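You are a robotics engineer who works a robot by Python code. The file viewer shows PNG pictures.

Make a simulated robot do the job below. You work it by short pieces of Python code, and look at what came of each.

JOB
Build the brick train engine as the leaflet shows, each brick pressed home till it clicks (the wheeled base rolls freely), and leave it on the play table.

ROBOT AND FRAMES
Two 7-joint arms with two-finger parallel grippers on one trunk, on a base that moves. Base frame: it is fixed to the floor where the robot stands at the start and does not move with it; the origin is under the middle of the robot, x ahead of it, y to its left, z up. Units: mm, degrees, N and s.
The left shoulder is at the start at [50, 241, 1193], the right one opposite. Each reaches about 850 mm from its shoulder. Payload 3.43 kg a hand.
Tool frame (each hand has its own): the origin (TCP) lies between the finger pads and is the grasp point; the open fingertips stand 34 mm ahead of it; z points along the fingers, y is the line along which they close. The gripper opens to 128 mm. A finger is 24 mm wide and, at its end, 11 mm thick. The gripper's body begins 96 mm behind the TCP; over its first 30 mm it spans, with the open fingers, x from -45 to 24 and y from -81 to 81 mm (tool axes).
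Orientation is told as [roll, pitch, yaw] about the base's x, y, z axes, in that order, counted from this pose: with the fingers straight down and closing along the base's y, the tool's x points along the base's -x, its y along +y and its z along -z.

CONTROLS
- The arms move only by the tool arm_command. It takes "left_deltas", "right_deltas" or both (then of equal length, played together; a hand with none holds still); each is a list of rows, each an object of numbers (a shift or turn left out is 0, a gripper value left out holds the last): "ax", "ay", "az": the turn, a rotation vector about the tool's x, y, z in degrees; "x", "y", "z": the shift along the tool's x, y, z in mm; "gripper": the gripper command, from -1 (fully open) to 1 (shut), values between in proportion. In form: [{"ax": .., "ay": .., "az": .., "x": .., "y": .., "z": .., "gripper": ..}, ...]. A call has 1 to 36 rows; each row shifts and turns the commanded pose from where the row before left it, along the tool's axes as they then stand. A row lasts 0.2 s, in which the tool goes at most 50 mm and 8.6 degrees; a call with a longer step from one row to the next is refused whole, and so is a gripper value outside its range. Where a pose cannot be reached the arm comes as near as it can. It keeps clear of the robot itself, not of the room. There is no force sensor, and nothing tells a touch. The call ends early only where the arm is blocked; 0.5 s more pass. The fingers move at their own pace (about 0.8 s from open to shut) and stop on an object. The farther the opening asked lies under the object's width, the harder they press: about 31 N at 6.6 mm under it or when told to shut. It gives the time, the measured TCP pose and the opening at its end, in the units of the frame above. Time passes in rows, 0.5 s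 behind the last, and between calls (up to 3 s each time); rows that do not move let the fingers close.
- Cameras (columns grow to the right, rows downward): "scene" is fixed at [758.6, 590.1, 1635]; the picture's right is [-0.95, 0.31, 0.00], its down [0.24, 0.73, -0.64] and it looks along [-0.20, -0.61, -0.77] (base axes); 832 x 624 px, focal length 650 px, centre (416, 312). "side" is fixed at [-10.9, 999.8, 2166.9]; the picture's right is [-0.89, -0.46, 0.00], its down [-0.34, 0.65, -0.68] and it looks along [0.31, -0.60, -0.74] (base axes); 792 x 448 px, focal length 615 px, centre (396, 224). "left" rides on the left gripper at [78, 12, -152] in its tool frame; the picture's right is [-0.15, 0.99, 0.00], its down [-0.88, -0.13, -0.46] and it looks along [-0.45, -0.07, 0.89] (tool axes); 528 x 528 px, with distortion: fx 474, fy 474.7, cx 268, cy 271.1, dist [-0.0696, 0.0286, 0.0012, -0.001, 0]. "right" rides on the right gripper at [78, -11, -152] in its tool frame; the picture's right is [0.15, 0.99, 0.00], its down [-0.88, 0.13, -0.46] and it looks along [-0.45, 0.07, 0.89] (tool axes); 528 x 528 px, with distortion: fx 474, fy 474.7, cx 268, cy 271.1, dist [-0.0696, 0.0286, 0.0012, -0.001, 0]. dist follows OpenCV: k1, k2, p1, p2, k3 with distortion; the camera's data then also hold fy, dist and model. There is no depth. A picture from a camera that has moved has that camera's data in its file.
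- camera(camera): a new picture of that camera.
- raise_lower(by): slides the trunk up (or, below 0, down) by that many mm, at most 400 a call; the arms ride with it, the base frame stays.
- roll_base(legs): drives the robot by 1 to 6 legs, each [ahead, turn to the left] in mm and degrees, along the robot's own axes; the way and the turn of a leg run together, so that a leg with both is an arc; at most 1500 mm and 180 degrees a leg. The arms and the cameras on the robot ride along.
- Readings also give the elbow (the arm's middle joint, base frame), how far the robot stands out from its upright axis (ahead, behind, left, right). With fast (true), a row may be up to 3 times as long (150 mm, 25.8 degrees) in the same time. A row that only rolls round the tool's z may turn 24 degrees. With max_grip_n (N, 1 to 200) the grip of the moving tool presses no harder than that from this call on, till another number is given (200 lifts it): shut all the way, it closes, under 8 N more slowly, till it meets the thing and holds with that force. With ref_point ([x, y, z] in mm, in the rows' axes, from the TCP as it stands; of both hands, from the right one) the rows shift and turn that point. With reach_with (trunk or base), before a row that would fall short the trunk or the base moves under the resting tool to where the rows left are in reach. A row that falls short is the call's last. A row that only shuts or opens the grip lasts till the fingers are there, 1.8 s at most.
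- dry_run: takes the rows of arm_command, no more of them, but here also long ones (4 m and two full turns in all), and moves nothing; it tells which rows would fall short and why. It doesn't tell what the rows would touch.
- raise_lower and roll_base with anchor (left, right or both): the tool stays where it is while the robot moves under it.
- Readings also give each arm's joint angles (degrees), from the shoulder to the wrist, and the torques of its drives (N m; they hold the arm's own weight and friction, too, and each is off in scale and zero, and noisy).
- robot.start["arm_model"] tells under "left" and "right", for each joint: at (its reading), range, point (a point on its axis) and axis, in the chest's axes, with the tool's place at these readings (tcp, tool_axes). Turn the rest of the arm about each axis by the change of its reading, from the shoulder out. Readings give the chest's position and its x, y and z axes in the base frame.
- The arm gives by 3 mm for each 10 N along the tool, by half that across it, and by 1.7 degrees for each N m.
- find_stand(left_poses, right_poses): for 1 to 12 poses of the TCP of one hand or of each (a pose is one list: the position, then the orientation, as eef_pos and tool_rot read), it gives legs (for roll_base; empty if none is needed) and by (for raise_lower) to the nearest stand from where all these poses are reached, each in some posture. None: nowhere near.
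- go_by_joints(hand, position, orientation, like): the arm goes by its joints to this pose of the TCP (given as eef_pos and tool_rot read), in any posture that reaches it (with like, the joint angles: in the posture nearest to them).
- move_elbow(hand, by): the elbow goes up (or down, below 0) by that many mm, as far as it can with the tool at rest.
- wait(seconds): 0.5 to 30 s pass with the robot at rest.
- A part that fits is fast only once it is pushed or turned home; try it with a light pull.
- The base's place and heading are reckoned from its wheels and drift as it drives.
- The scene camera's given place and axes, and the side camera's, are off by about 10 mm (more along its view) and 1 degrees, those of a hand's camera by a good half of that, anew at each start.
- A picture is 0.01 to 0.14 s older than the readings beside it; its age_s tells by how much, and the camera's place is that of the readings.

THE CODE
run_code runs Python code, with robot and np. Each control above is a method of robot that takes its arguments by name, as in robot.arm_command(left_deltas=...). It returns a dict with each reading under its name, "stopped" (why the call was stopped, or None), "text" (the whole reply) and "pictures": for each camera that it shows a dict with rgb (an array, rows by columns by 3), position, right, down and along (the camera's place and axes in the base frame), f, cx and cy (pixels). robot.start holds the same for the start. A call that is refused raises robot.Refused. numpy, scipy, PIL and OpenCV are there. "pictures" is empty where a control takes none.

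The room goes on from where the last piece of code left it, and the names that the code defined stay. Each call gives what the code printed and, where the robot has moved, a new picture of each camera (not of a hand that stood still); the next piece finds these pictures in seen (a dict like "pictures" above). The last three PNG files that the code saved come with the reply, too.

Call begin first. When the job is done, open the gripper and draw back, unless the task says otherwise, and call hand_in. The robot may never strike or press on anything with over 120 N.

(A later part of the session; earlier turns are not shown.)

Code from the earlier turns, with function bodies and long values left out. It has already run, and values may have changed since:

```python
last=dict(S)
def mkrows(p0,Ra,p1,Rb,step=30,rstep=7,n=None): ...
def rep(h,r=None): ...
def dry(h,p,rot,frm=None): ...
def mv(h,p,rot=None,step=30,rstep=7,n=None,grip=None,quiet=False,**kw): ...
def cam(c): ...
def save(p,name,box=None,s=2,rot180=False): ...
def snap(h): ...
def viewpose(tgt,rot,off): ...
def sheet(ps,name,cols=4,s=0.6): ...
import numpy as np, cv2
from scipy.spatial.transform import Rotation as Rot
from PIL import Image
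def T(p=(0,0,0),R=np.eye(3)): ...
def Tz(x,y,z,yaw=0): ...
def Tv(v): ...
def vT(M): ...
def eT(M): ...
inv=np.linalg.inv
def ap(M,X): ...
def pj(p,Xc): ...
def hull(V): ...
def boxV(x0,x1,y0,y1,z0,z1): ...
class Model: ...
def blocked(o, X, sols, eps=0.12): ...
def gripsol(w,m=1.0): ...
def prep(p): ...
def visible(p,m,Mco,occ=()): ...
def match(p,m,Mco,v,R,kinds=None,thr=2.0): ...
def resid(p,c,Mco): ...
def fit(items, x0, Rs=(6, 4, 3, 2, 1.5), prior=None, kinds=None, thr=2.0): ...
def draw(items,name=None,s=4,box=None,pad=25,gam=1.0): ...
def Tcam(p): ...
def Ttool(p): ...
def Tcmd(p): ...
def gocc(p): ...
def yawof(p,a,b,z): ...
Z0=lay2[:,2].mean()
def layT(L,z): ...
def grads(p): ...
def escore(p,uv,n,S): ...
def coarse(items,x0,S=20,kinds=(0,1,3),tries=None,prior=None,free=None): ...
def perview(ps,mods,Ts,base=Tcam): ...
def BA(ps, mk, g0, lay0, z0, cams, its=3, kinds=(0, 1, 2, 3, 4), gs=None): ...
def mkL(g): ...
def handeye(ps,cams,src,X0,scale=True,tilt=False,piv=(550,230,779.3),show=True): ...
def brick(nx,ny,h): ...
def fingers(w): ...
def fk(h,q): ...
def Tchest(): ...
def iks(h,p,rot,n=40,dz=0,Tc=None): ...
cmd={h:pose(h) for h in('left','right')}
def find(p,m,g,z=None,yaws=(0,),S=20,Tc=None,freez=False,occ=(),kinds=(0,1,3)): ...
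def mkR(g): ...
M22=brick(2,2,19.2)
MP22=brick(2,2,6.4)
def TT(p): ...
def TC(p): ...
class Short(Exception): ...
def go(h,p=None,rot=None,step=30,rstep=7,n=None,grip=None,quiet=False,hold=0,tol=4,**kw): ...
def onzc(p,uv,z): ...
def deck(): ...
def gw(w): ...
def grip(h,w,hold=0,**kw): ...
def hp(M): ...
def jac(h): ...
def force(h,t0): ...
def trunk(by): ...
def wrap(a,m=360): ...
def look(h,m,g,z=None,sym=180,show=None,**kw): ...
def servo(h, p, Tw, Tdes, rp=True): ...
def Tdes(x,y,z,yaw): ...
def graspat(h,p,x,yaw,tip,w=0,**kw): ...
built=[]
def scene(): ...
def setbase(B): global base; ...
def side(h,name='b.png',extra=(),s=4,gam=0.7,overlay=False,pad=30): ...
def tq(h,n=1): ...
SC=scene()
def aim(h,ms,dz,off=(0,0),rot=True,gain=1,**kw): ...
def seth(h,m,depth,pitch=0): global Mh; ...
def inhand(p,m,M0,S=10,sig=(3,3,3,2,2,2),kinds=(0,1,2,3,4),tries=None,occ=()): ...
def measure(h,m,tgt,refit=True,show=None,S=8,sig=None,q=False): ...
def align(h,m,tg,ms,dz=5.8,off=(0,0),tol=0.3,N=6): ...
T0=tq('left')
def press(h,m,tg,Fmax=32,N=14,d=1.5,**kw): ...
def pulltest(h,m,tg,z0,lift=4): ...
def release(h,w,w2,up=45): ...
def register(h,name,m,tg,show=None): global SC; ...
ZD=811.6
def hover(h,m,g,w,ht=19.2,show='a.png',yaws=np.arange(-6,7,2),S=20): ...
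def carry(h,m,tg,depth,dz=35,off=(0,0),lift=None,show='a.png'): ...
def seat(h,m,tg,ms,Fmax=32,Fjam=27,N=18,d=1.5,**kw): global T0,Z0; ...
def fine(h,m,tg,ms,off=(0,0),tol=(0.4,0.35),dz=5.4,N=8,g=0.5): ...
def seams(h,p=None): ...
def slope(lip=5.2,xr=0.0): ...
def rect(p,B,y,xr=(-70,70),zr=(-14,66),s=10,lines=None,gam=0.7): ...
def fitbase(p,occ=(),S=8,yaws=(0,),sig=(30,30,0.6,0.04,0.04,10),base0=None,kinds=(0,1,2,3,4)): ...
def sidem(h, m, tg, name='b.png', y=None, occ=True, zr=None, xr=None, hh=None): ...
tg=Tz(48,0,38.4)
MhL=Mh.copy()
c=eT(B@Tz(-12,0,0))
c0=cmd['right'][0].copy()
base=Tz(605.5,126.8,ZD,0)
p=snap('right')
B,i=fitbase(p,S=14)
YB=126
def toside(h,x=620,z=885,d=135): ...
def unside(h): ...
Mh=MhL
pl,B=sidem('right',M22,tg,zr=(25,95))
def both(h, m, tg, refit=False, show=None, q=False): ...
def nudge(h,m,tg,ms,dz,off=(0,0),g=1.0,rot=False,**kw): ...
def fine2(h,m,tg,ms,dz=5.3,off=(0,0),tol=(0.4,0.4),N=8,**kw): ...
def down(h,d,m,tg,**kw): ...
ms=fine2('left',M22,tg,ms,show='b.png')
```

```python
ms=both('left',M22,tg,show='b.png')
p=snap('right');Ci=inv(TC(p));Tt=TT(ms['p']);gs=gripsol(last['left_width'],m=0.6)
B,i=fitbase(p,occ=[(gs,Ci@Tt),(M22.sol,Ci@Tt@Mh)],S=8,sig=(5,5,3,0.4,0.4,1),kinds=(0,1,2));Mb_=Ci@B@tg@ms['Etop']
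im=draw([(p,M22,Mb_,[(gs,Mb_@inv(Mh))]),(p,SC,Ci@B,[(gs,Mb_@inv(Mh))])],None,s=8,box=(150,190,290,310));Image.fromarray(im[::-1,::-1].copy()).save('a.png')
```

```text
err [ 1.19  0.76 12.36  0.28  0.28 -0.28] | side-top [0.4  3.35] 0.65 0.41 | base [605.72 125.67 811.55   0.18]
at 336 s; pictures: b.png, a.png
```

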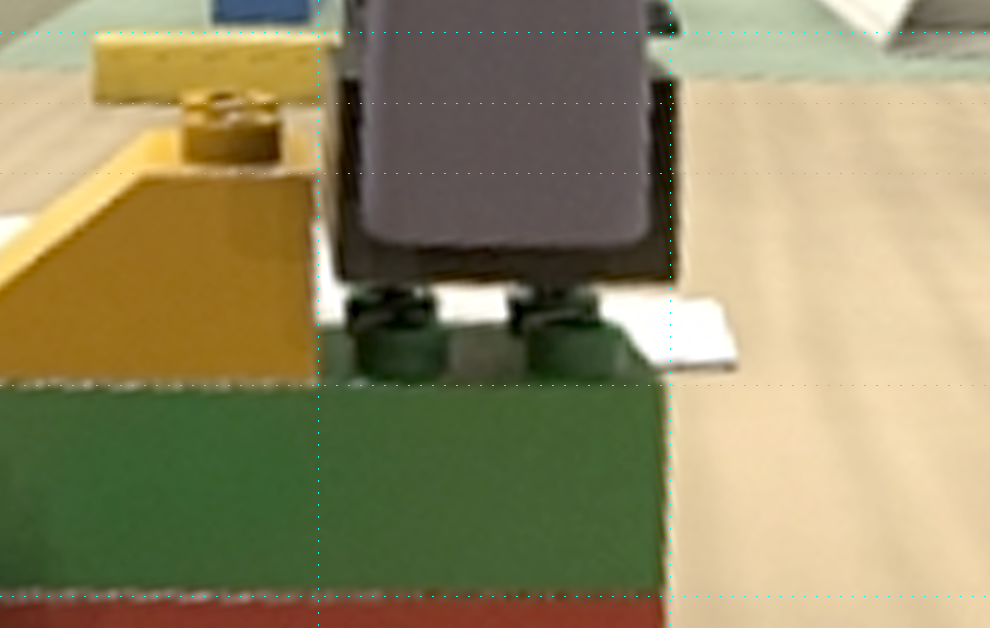

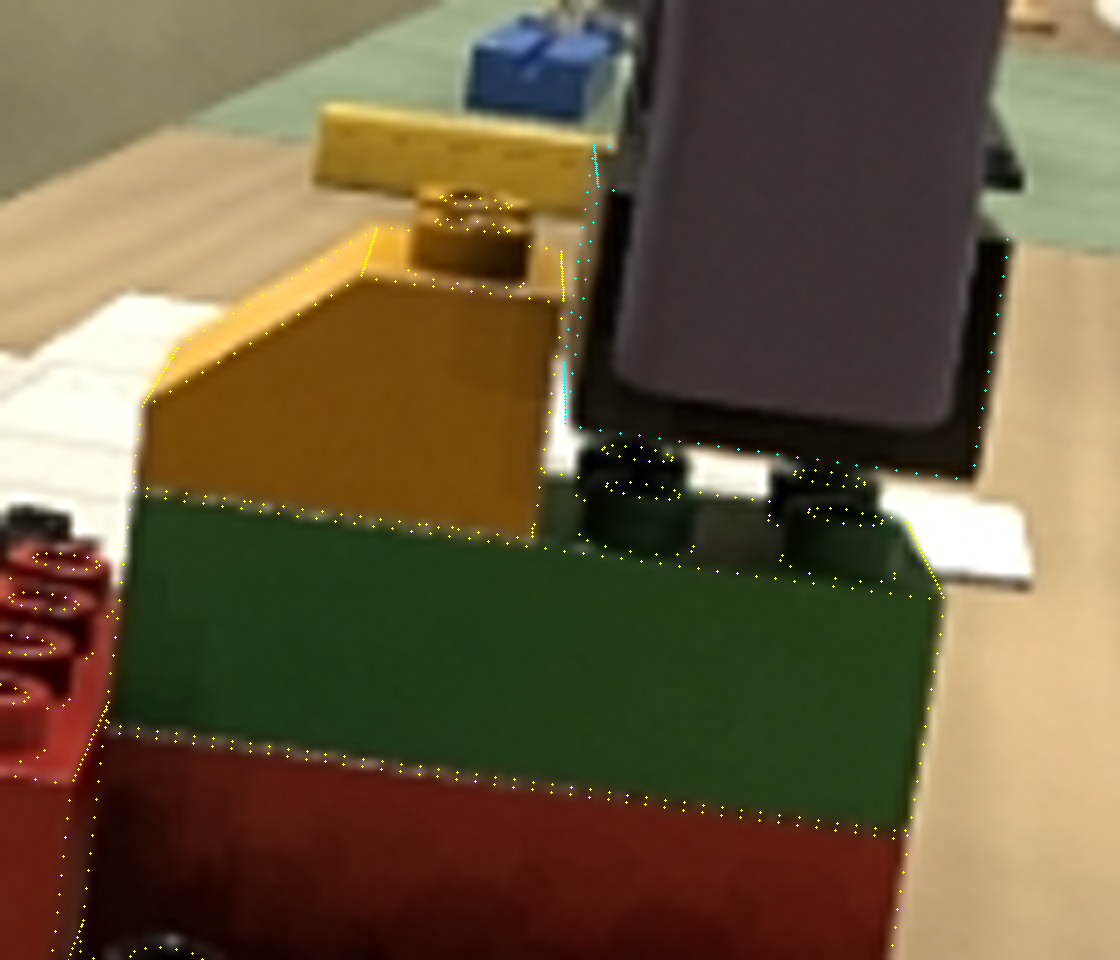

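```python
def both(h,m,tg,refit=False,show=None,q=False):
    ms=measure(h,m,tg,refit=refit,q=True);o='left' if h=='right' else 'right'
    p=snap(o);Ci=inv(TC(p));Tt=TT(ms['p']);M=ms['M']
    gs=gripsol(last[h+'_width'],m=0.6)
    B,i=fitbase(p,occ=[(gs,Ci@Tt),(m.sol,Ci@Tt@M)],S=8,sig=(5,5,3,0.4,0.4,1),kinds=(0,1,2))
    E=ms['E'];f=lambda x:Ci@B@tg@Tz(x[0],0,x[1])@E
    oc=lambda x:[gocc(p),(gs,f(x)@inv(M)),([b.sol[0]@inv(Mb) for n,b,Mb in built],Ci@B)]
    x,j=fit([(p,m,f,oc)],np.zeros(2),Rs=(3.5,2.5,2,1.5),kinds=[0,1,2],prior=lambda x:x*0.2)
    ms['Etop']=E;ms['E']=Tz(x[0],0,x[1])@E;ms['ok']=j['inl']>0.3 and i['inl']>0.4 and abs(x[0])<1.2 and abs(x[1])<2.4
    if not q: print('err',eT(ms['E']),'| side-top',x,'%.2f %.2f'%(i['inl'],j['inl']),'| base',eT(ms['B'])[[0,1,2,5]])
    if show:
        s_=1 if o=='left' else -1;c=tg[:3,3];y=tg[1,3]+s_*np.abs(m.X[:,1]).max()
        Image.fromarray(rect(p,B,y,xr=(c[0]-45,c[0]+45),zr=(c[2]-22,c[2]+max(35,m.X[:,2].max()+12)),s=11)).save(show)
    return ms
ms=both('left',M22,tg)
ms=nudge('left',M22,tg,ms,6.5,off=(0.3,0),g=0.7,rot=True)
ms=fine2('left',M22,tg,ms,off=(0.1,0),show='a.png')
ms=seat('left',M22,tg,ms,Fmax=26,Fjam=18,N=14,show='b.png')
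```

```text
err [ 1.2   0.76  8.76  0.28  0.28 -0.29] | side-top [ 0.4  -0.22] 0.65 0.48 | base [605.73 125.67 811.58   0.19]
err [0.02 0.   5.37 0.24 0.25 0.35] | side-top [-0.14  0.28] 0.64 0.39 | base [604.86 126.   812.99   0.  ]
cmd z 895.7 F [-0.03  0.04  3.47] err [ 0.25 -0.05  5.56  0.24  0.27  0.06] | side-top [ 0.4  -0.26] 0.65 0.52 | base [605.03 127.13 811.69   0.25]
cmd z 894.2 F [-0.65  0.34  2.55] err [-0.04 -0.3   3.74  0.23  0.18  0.12] | side-top [-0.13  1.25] 0.65 0.52 | base [605.12 126.31 812.76   0.21]
cmd z 892.7 F [-0.89  0.98  5.76] err [ 0.07 -0.29  3.4   0.25  0.13  0.04] | side-top [-0.03  1.21] 0.65 0.54 | base [605.18 126.31 812.67   0.22]
cmd z 891.2 F [-0.23  0.76  6.32] err [-0.08 -0.15 -0.16  0.38  0.11  0.14] | side-top [-0.17 -1.93] 0.64 0.53 | base [606.61 126.26 813.06   0.1 ]
cmd z 889.7 F [0.22 2.74 9.93] err [ 0.02  0.06  2.56  0.56 -0.02  0.23] | side-top [ 0.26 -0.09] 0.64 0.54 | base [607.55 126.71 811.91   0.02]
cmd z 888.2 F [0.69 2.35 9.38] err [-0.01  0.05 -0.18  0.56 -0.02  0.22] | side-top [ 0.16 -1.11] 0.66 0.56 | base [606.56 126.35 811.69   0.02]
cmd z 886.7 F [0.77 0.71 8.79] err [ 0.01 -0.02  0.01  0.52 -0.05  0.19] | side-top [0.05 0.63] 0.64 0.56 | base [606.86 126.59 811.79   0.03]
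cmd z 885.2 F [ 0.5   0.51 11.26] err [ 0.02 -0.16 -0.07  0.35 -0.06  0.12] | side-top [-0.03  0.91] 0.64 0.57 | base [606.88 126.16 812.52   0.08]
cmd z 883.7 F [ 1.36  0.38 13.64] err [ 0.03 -0.26 -0.07  0.22 -0.05  0.01] | side-top [-0.06  1.08] 0.64 0.58 | base [606.4  126.34 812.49   0.2 ]
cmd z 882.2 F [ 0.25  0.69 17.88] err [ 0.02 -0.22 -0.13  0.1  -0.02  0.04] | side-top [-0.07  1.05] 0.65 0.54 | base [606.51 125.75 812.59   0.17]
cmd z 880.7 F [-0.03  3.   21.41] err [ 0.04 -0.24 -0.17  0.1  -0.02  0.03] | side-top [-0.09  1.11] 0.64 0.55 | base [606.55 125.76 812.59   0.18]
cmd z 879.2 F [-0.18  2.29 22.95] err [ 0.05 -0.24 -0.12  0.1  -0.02  0.03] | side-top [-0.07  1.16] 0.64 0.57 | base [606.76 125.77 812.59   0.18]
cmd z 877.7 F [-0.55  2.5  27.78] err [ 0.02 -0.24 -0.21  0.11 -0.02  0.03] | side-top [-0.1  1.1] 0.66 0.57 | base [607.17 126.84 812.27   0.18]
at 343 s; pictures: scene, left, side, b.png
```

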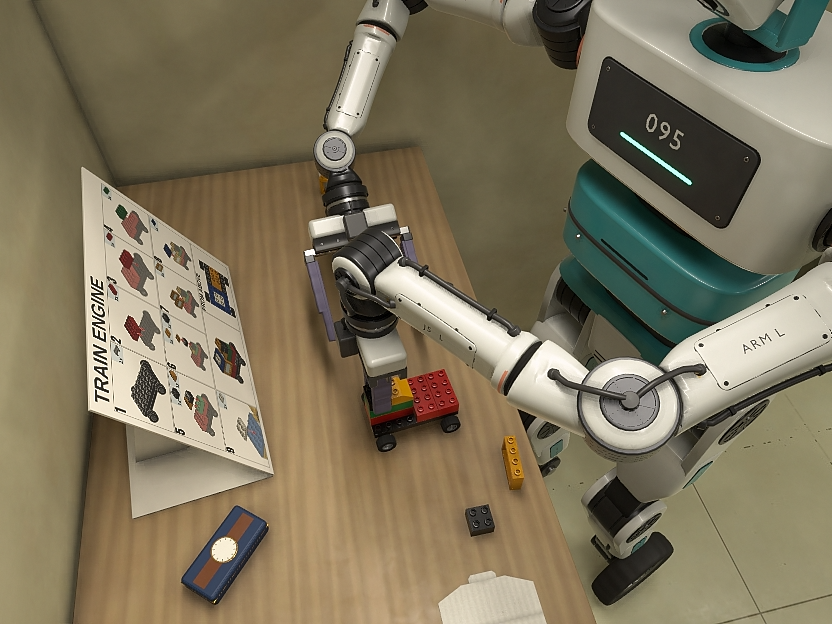

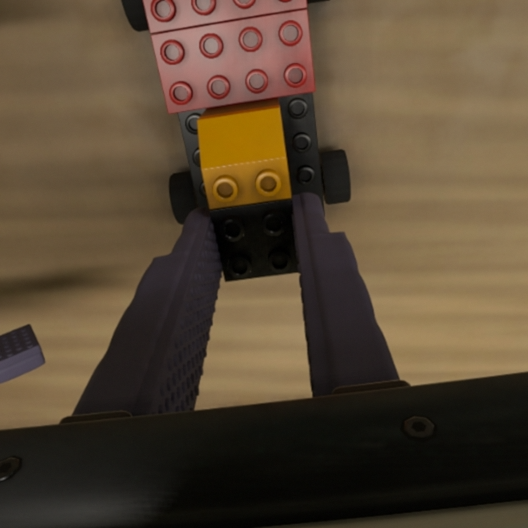

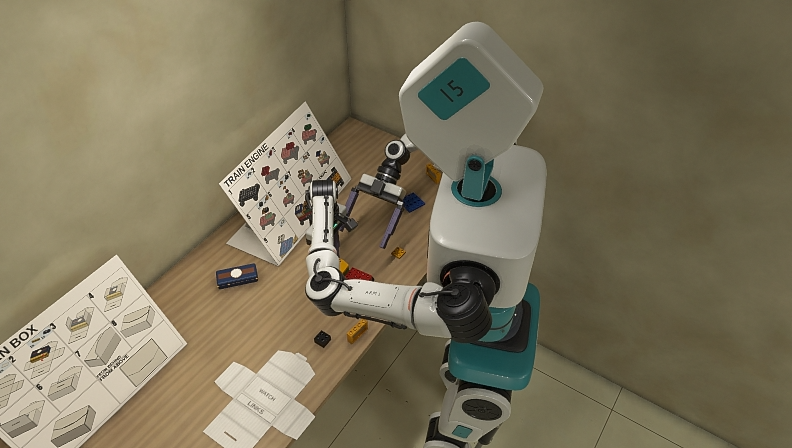

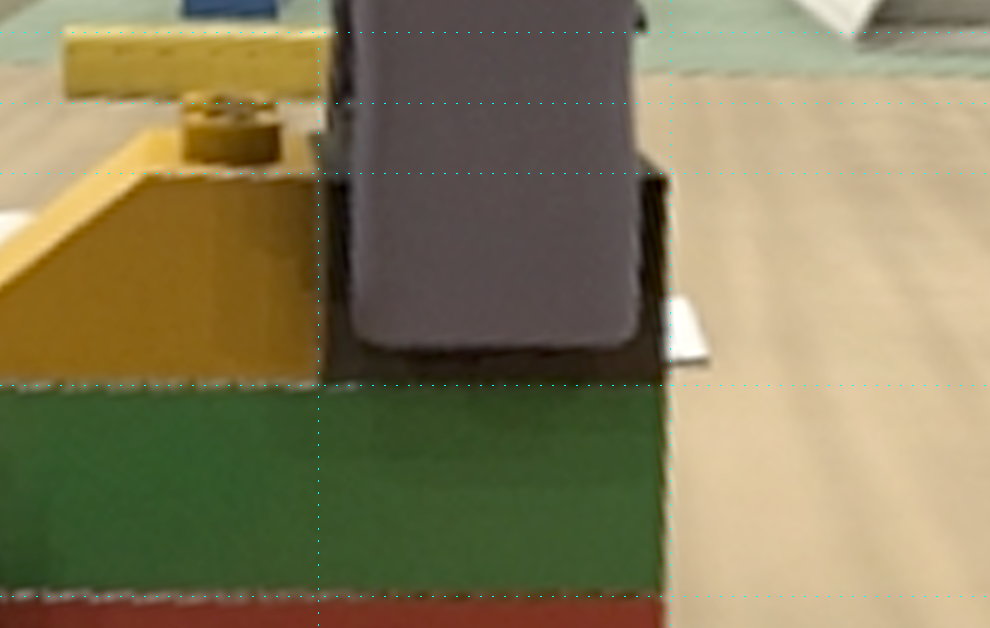

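```python
def pulltest(h,m,tg,z0,lift=3,repress=8):
    ms=down(h,cmd[h][0][2]-z0,m,tg)
    ms2=down(h,-lift,m,tg)
    p,p2=ms['p'],ms2['p'];a=inv(TC(p))@ms['B'];b=inv(TC(p2))@ms2['B']
    print('model shift against the hand while lifting %.0f mm:'%lift,eT(inv(a@tg)@b@tg))
    if repress: down(h,lift+repress,m,tg);return down(h,-repress+0.3,m,tg)
    return down(h,lift+0.3,m,tg)
ms=pulltest('left',M22,tg,Z0)
release('left',32,46,up=40)
register('left','black1',M22,tg)
go('left',[620,260,940],[0,0,0],quiet=True)
p,xr=hover('left',M22,[570,311.5,-6],48)
```

```text
cmd z 891.8 F [ 1.33 -1.52 -0.65] err [-0.04 -0.27  0.04  0.28  0.14 -0.15] | side-top [ 0.31 -0.11] 0.62 0.59 | base [606.66 125.98 813.26   0.43]
cmd z 894.8 F [ 0.95 -1.47 -0.11] err [ 0.01 -0.28 -0.03  0.26  0.17 -0.18] | side-top [ 0.37 -0.36] 0.61 0.57 | base [606.62 125.62 815.59   0.48]
model shift against the hand while lifting 3 mm: [ 0.01  0.   -0.18  0.02 -0.03  0.03]
cmd z 883.8 F [ 0.67  1.14 15.74] err [ 0.03 -0.24 -0.12  0.11 -0.01  0.01] | side-top [-0.09  1.13] 0.65 0.58 | base [607.7  125.55 812.64   0.35]
cmd z 891.5 F [ 0.31 -0.3  -0.54] err [-0.01 -0.26 -0.04  0.27  0.21 -0.14] | side-top [ 0.32 -0.01] 0.64 0.57 | base [606.3  125.51 812.22   0.56]
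37.7 45.4
base [606.28 126.45 811.14  -0.03  -0.02  -0.14] 0.68 0.60 | last part off by [-0.09 -0.19  0.45 -0.53 -0.65  0.04] 0.79
seen [570.34 310.91  -5.96 777.85] score 0.80 inl 0.97
seen [570.78 311.14  -6.01 777.48] score 0.75 inl 0.97
at 357 s; pictures: scene, left, side, a.png
```

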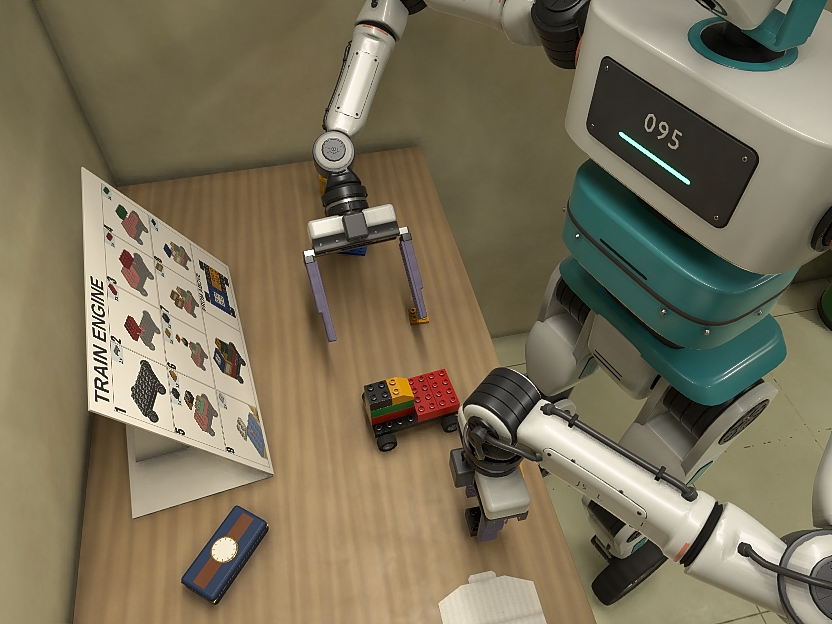

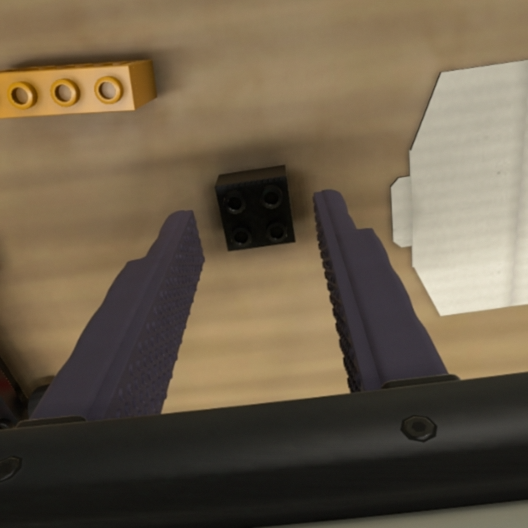

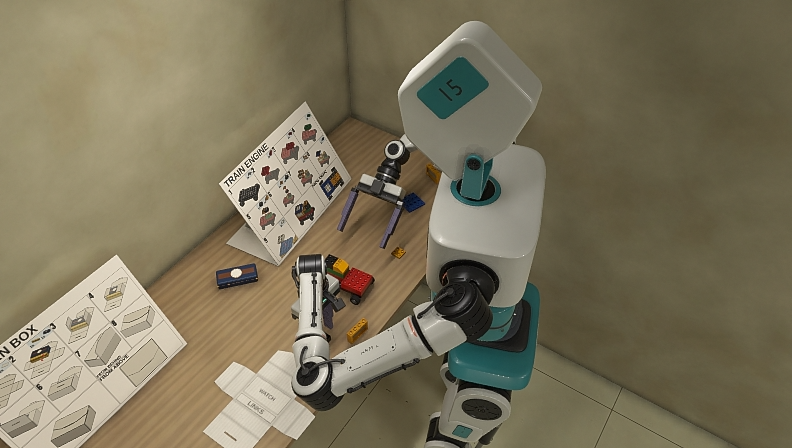

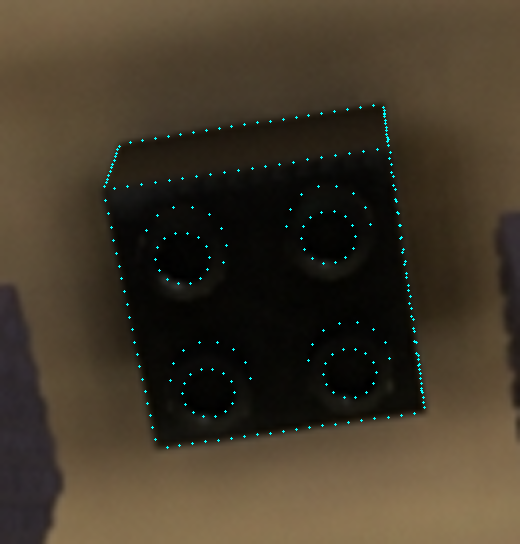

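```python
def atz(p,x,z):
    o=TC(p)[:3,3];X=np.array([x[0],x[1],x[3]]);X=o+(X-o)*(z-o[2])/(X[2]-o[2]);return np.array([X[0],X[1],x[2],z])
xr=atz(p,xr,779.3)
graspat('left',p,xr,xr[2],5)
go('right',[635,YB-135,900],hold=1,quiet=True,tol=6)
tg=Tz(48,0,57.6)
ms=carry('left',M22,tg,39.5,dz=20)
ms=both('left',M22,tg)
ms=nudge('left',M22,tg,ms,10,rot=True)
ms=nudge('left',M22,tg,ms,6.3,g=0.8,rot=True)
ms=fine2('left',M22,tg,ms,dz=5.6,show='b.png')
```

```text
left cmd [569.21 310.65 820.17] [-0.22 -0.16 -5.73] -> meas [569.7 311.8 817.5] [0.0, -0.2, -5.8] w 48.7 elb [389.2, 551.5, 1081.7] 
width 30.8
in hand [  0.46  -0.21 -39.87   0.     0.18  -0.03] 0.71 0.94
in hand [ -0.32   0.01 -38.27   0.     0.2   -0.07] 0.67 0.86
width 30.8
err [ 0.52  1.94 21.92  0.13  0.11 -1.07] | hand [ -0.29   0.   -38.4    0.37] 0.86 | base [606.48 125.29 811.71  -0.03   0.41] 0.70 0.60
err [ 1.18  1.96 21.15  0.13 -0.07 -0.99] | side-top [ 0.69 -0.89] 0.64 0.60 | base [606.48 125.29 811.71   0.4 ]
err [-1.34 -0.84  9.52  0.27 -0.18  0.07] | side-top [0.3  0.77] 0.63 0.61 | base [605.91 126.   812.3    0.24]
err [ 0.68 -0.15  6.54  0.15 -0.09 -0.  ] | side-top [0.06 1.2 ] 0.64 0.58 | base [605.82 126.22 812.61   0.3 ]
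err [-0.11 -0.37  5.72  0.17 -0.07 -0.03] | side-top [0.12 1.15] 0.63 0.60 | base [607.07 125.42 812.76   0.36]
at 366 s; pictures: scene, right, left, side, a.png, b.png
```

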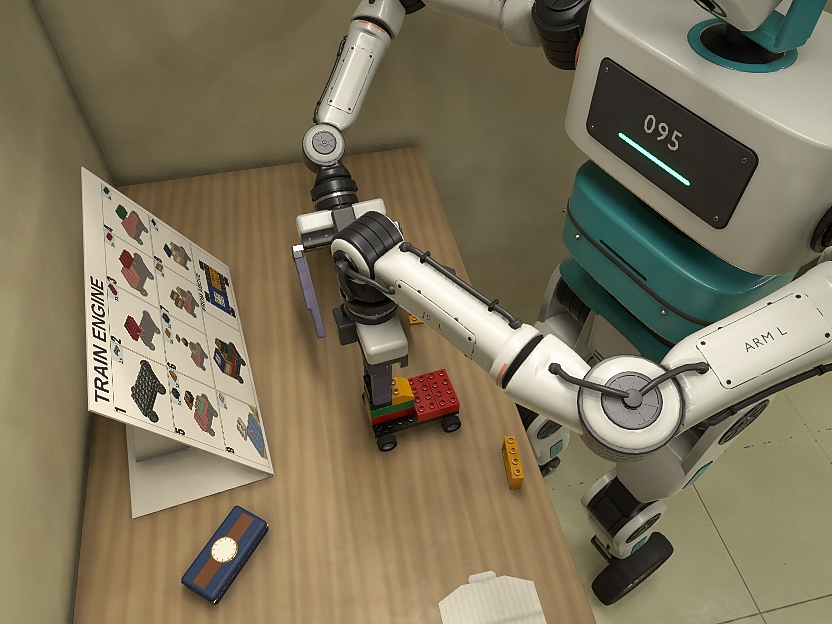

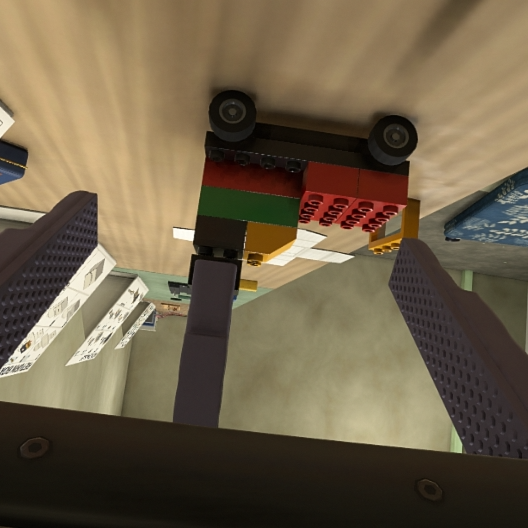

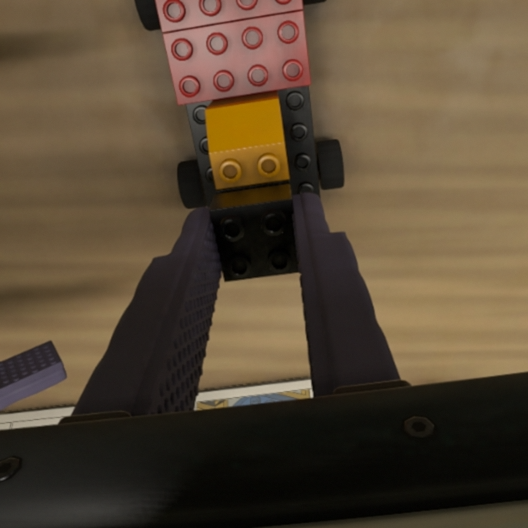

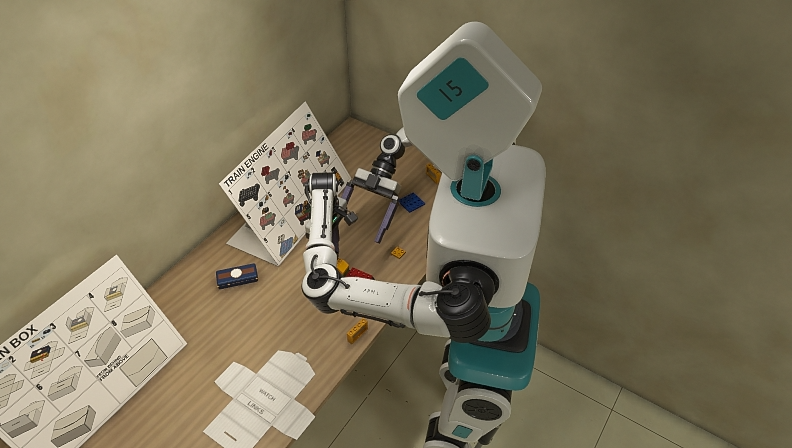

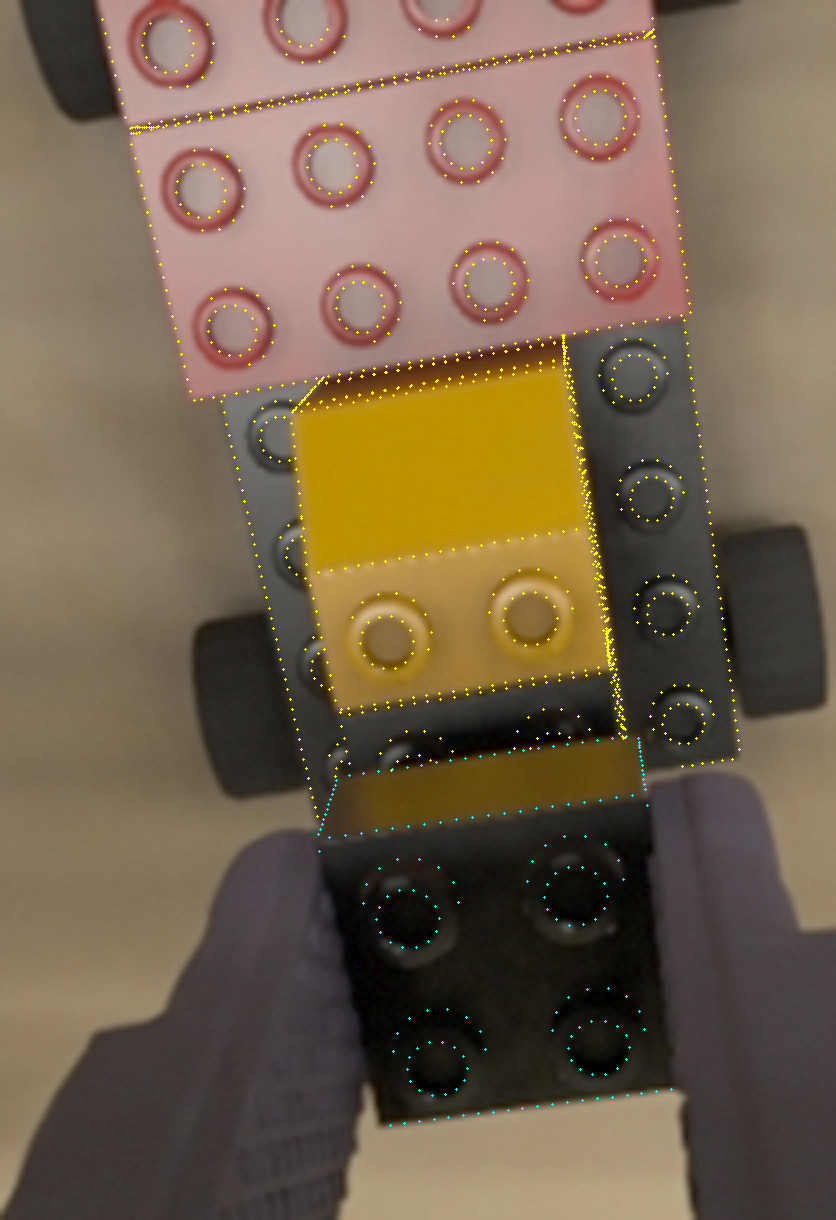

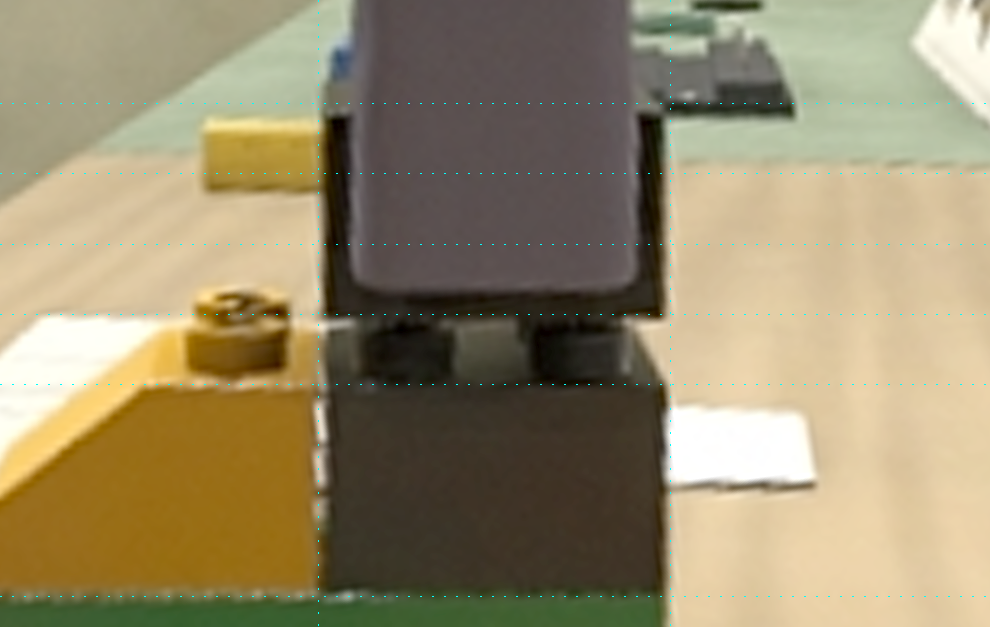

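```python
ms=seat('left',M22,tg,ms,Fmax=24,Fjam=18,N=14,show='b.png')
if abs(ms['E'][2,3])<0.7: ms=pulltest('left',M22,tg,Z0)
```

```text
cmd z 912.9 F [ 0.36 -0.02  0.04] err [-0.17 -0.5   4.48  0.16 -0.09 -0.03] | side-top [0.12 1.21] 0.64 0.59 | base [606.01 126.83 812.49   0.36]
cmd z 911.4 F [ 0.45 -0.37  0.34] err [ 0.13 -0.32  3.51  0.18 -0.11  0.09] | side-top [0.1  1.04] 0.65 0.58 | base [605.55 126.52 813.41   0.23]
cmd z 909.9 F [ 0.89 -0.18  1.77] err [ 0.13 -0.32  3.31  0.18 -0.12  0.1 ] | side-top [0.09 1.02] 0.65 0.58 | base [605.52 126.51 813.3    0.22]
cmd z 908.4 F [0.1  0.31 6.45] err [ 0.16 -0.32  3.    0.15 -0.3   0.08] | side-top [0.24 0.8 ] 0.65 0.58 | base [605.79 124.94 812.58   0.24]
cmd z 906.9 F [0.25 1.26 7.73] err [ 0.21 -0.35  2.69  0.16 -0.37 -0.  ] | side-top [0.39 0.28] 0.66 0.60 | base [606.19 124.92 812.19   0.32]
cmd z 905.4 F [-0.04  1.02 10.04] err [ 0.12 -0.34  2.41  0.19 -0.32  0.09] | side-top [0.13 0.94] 0.65 0.59 | base [607.12 126.14 812.26   0.19]
cmd z 903.9 F [0.73 0.36 9.3 ] err [ 0.15 -0.3  -0.55  0.11 -0.3   0.04] | side-top [ 0.14 -0.16] 0.67 0.58 | base [606.15 125.46 812.72   0.2 ]
cmd z 902.4 F [ 0.33  0.29 11.01] err [ 0.17 -0.29 -0.77  0.1  -0.27  0.08] | side-top [0.14 0.37] 0.68 0.61 | base [606.24 125.24 813.06   0.19]
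cmd z 900.9 F [-0.56  1.62 13.69] err [ 0.14 -0.31 -0.77  0.1  -0.27  0.05] | side-top [0.11 0.36] 0.66 0.61 | base [606.38 125.25 813.04   0.21]
cmd z 899.4 F [ 1.16  1.23 16.02] err [ 0.14 -0.31 -0.86  0.1  -0.27  0.06] | side-top [0.1  0.23] 0.66 0.61 | base [606.14 125.23 813.02   0.21]
cmd z 897.9 F [-0.09  1.91 20.14] err [ 0.05 -0.32 -0.75  0.14 -0.28  0.06] | side-top [0.04 0.37] 0.66 0.56 | base [606.72 125.34 813.05   0.15]
cmd z 896.4 F [ 0.39  2.36 23.55] err [ 0.12 -0.35 -0.77  0.19 -0.32  0.04] | side-top [0.12 0.24] 0.64 0.57 | base [606.89 126.24 813.14   0.19]
cmd z 894.9 F [-0.05  3.31 24.65] err [ 0.1  -0.35 -0.73  0.18 -0.32  0.05] | side-top [0.11 0.28] 0.65 0.59 | base [606.7  126.22 813.15   0.17]
at 373 s; pictures: scene, left, side, b.png
```

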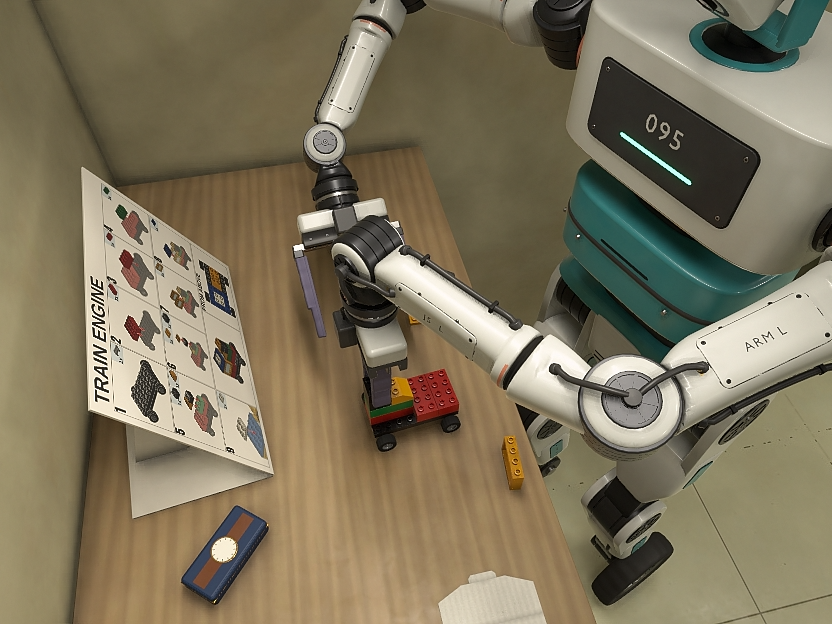

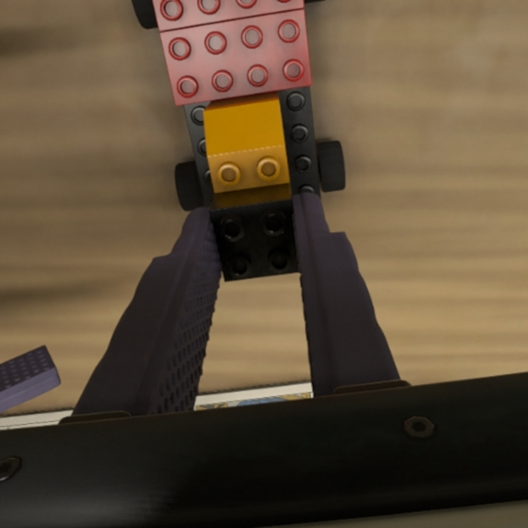

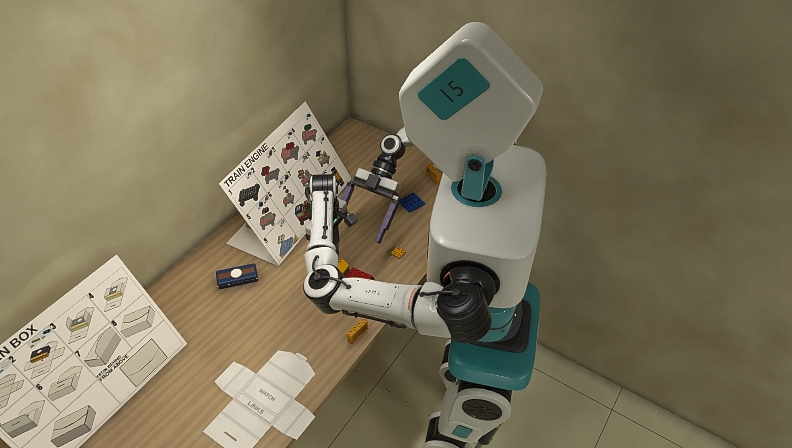

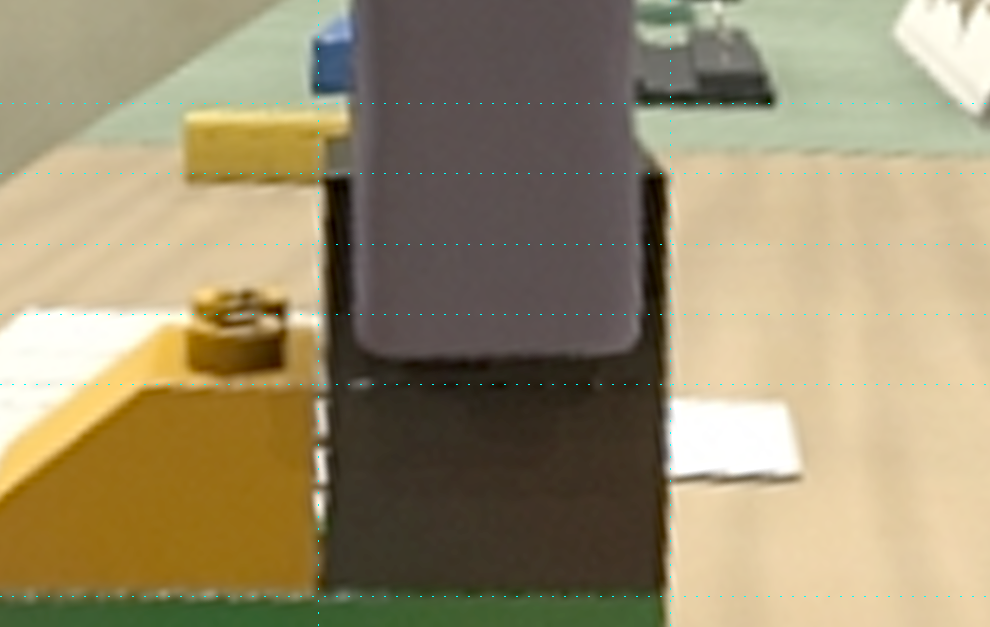

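```python
ms=pulltest('left',M22,tg,Z0)
release('left',32,46,up=40)
register('left','black2',M22,tg)
go('left',[630,290,960],[0,0,-10],quiet=True)
toside('left',x=635,z=915)
unside('right')
p,xr=hover('right',MP22,[537.5,-49.5,-9],46,ht=6.4)
```

```text
cmd z 908.7 F [ 1.22 -0.19 -1.18] err [ 0.11 -0.3  -0.82  0.11 -0.22  0.06] | side-top [0.04 0.38] 0.65 0.57 | base [605.89 125.5  813.16   0.22]
cmd z 911.7 F [ 1.4  -0.55 -2.16] err [ 0.19 -0.36  2.58  0.11 -0.18 -0.25] | side-top [0.61 1.72] 0.65 0.57 | base [604.76 125.93 813.77   0.57]
model shift against the hand while lifting 3 mm: [ 0.49  0.07 -2.06 -0.   -0.04  0.32]
cmd z 900.7 F [ 1.15  1.75 14.07] err [ 0.15 -0.33 -0.88  0.14 -0.28  0.04] | side-top [0.13 0.16] 0.64 0.57 | base [606.68 126.83 813.31   0.24]
cmd z 908.4 F [ 0.18 -0.07  2.89] err [ 0.15 -0.31 -0.78  0.12 -0.3   0.05] | side-top [0.15 0.29] 0.67 0.60 | base [605.75 125.47 812.34   0.23]
36.7 45.8
base [605.88 125.96 810.77  -0.05  -0.04  -0.1 ] 0.69 0.64 | last part off by [-0.66 -0.02  0.7  -0.32  1.13 -0.26] 0.89
seen [537.36 -49.73  -8.76 779.89] score 0.80 inl 0.96
seen [536.   -50.51  -8.77 781.44] score 0.81 inl 0.90
at 393 s; pictures: scene, right, left, side, a.png
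```

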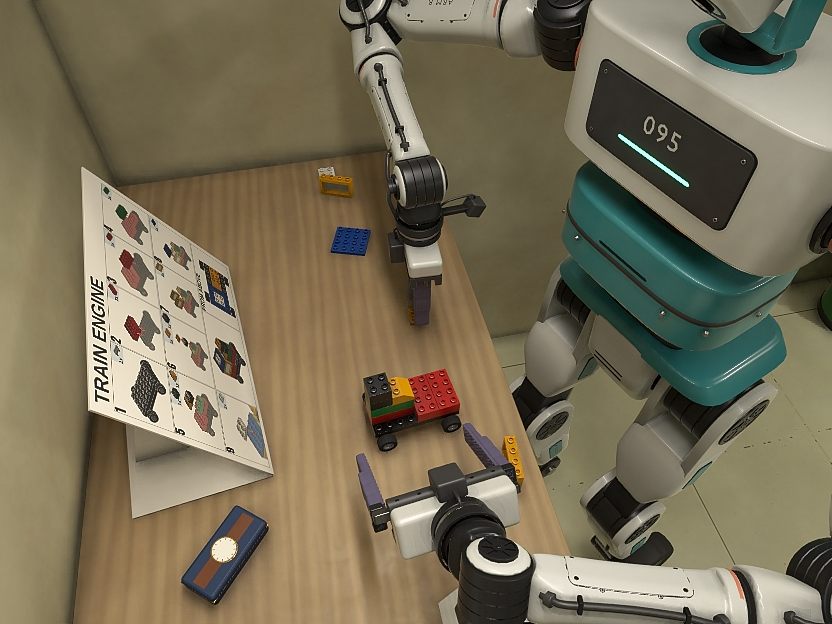

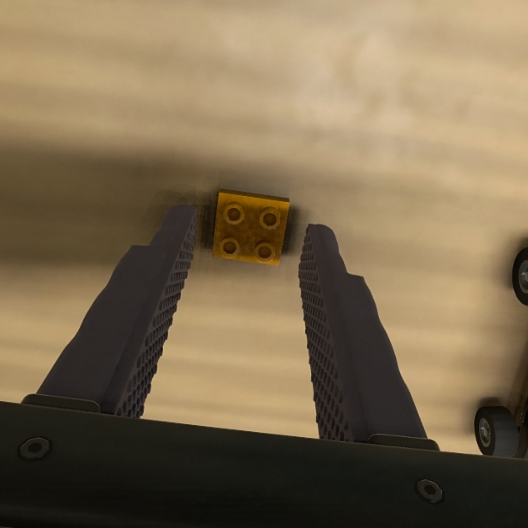

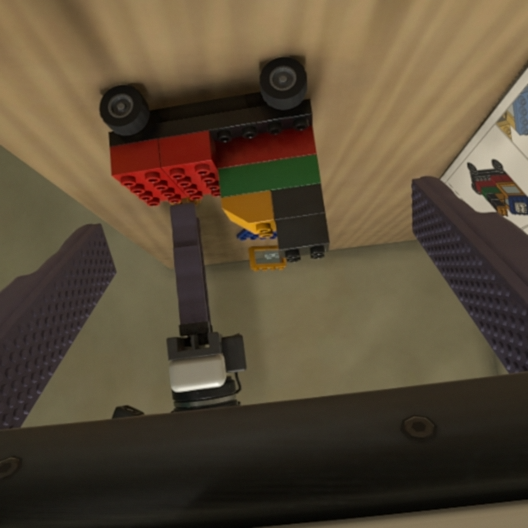

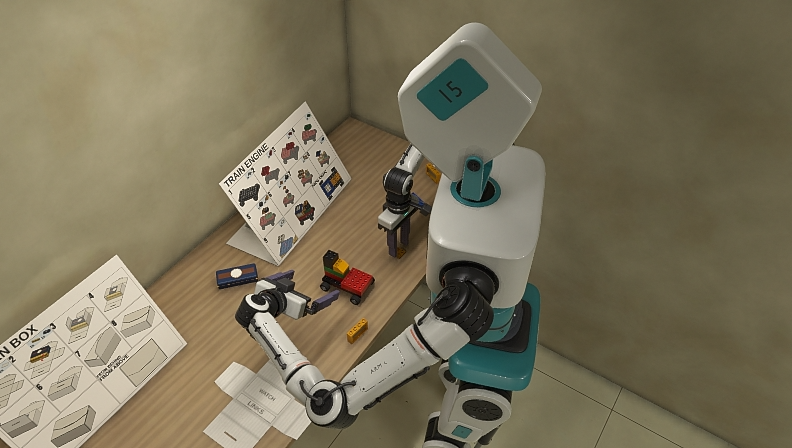

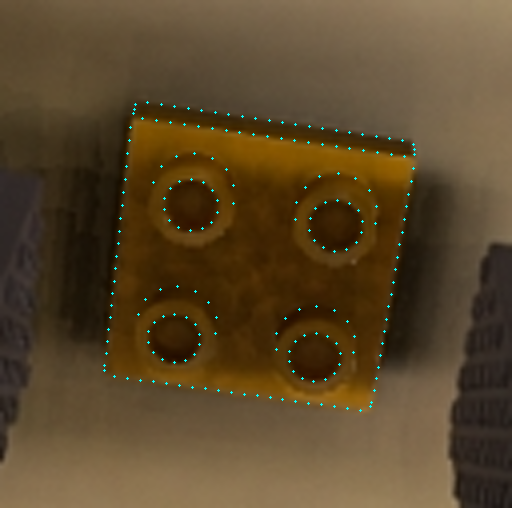

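```python
xr=atz(p,xr,780.0)
go('right',*servo('right',p,None,Tdes(xr[0],xr[1],780+34+5,xr[2])),step=8,hold=1,quiet=True,tol=6)
p,x2,i=look('right',MP22,xr,freez=True,S=8);print(eT(TT(p)));T0=tq('right');x2=atz(p,x2,780.0)
go('right',*servo('right',p,None,Tdes(x2[0],x2[1],780+34+1.2,x2[2])),step=3,hold=1,quiet=True,tol=6)
p,x3,i=look('right',MP22,xr,freez=True,S=8);print(eT(TT(p)),force('right',T0),hp(inv(TT(p))@Tz(x3[0],x3[1],x3[3],x3[2])))
```

```text
seen [535.88 -49.34  -8.73 781.43] score 0.79 inl 0.94
[536.55 -49.49 818.78 179.8    0.3  171.45]
seen [536.03 -49.99  -8.76 782.03] score 0.78 inl 0.91
[536.33 -50.78 816.18 179.81   0.34 171.51] [-0.65 -1.63  3.43] [ -0.61   0.63 -34.15  -0.19   0.34  -0.28]
at 395 s; pictures: scene, right, side
```

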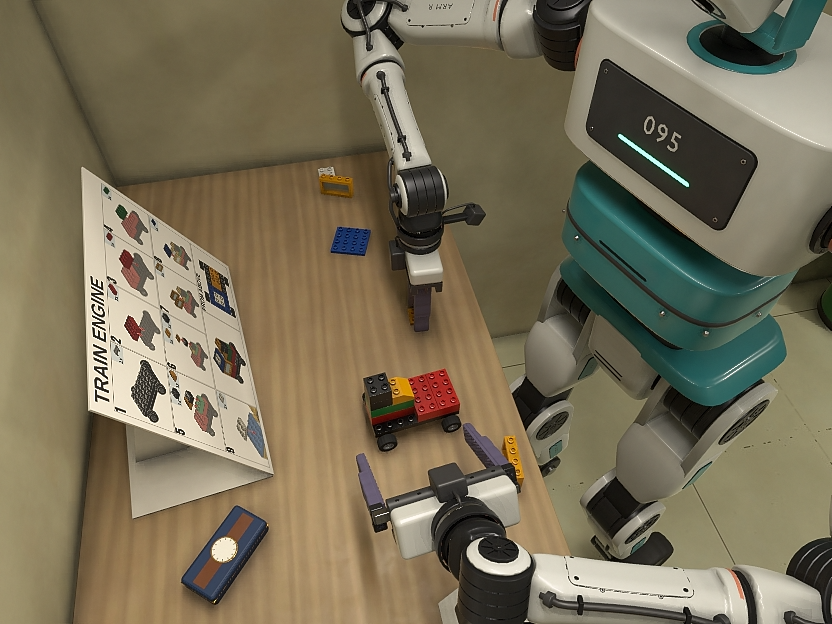

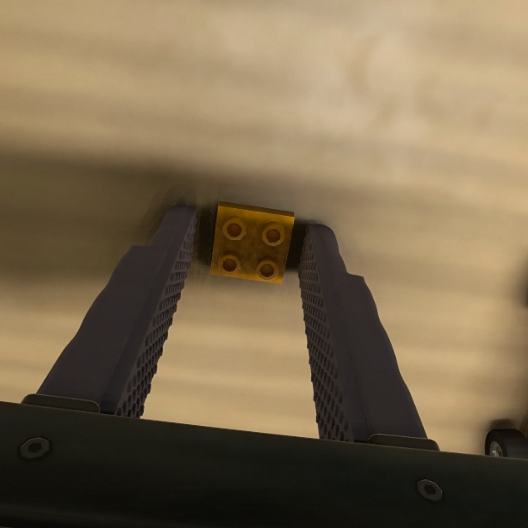

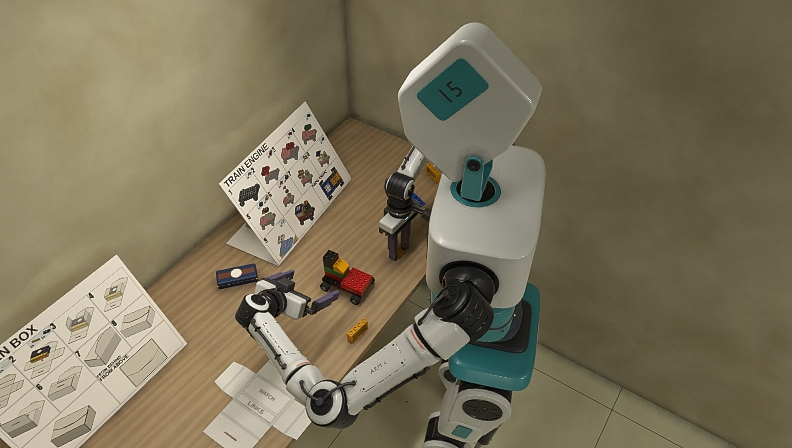

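```python
go('right',cmd['right'][0]+[0,0.5,2.0],hold=1,quiet=True,tol=6)
p,x3,i=look('right',MP22,xr,freez=True,S=8);print(eT(TT(p)),force('right',T0),hp(inv(TT(p))@Tz(x3[0],x3[1],x3[3],x3[2])))
print(grip('right',0,hold=1))
tg=Tz(48,0,76.8)
go('right',cmd['right'][0]+[0,0,15],step=8,quiet=True,tol=6)
go('right',[570,-40,880],step=20,quiet=True,tol=6)
ms=carry('right',MP22,tg,35.3,dz=20)
ms=both('right',MP22,tg,show='b.png')
```

```text
seen [536.74 -49.55  -8.84 781.48] score 0.79 inl 0.92
[536.83 -50.27 816.77 179.8    0.26 171.45] [-0.33 -0.06 -0.66] [ -0.36   0.58 -35.29  -0.2    0.26  -0.29]
30.8
in hand [  0.08  -0.35 -36.77  -0.     0.06   0.07] 0.79 0.91
in hand [ -0.63  -0.35 -35.46  -0.    -0.01   0.02] 0.71 0.89
width 30.8
err [ 1.64  0.26 19.63 -0.11 -0.12 -0.71] | hand [ -0.68  -0.33 -35.34  -0.01] 0.87 | base [605.81 126.41 811.9   -0.03   0.2 ] 0.67 0.68
err [ 2.69  0.24 17.76 -0.11 -0.12 -0.74] | side-top [ 1.   -1.73] 0.65 0.25 | base [605.81 126.41 811.92   0.2 ]
at 402 s; pictures: scene, right, side, a.png, b.png
```

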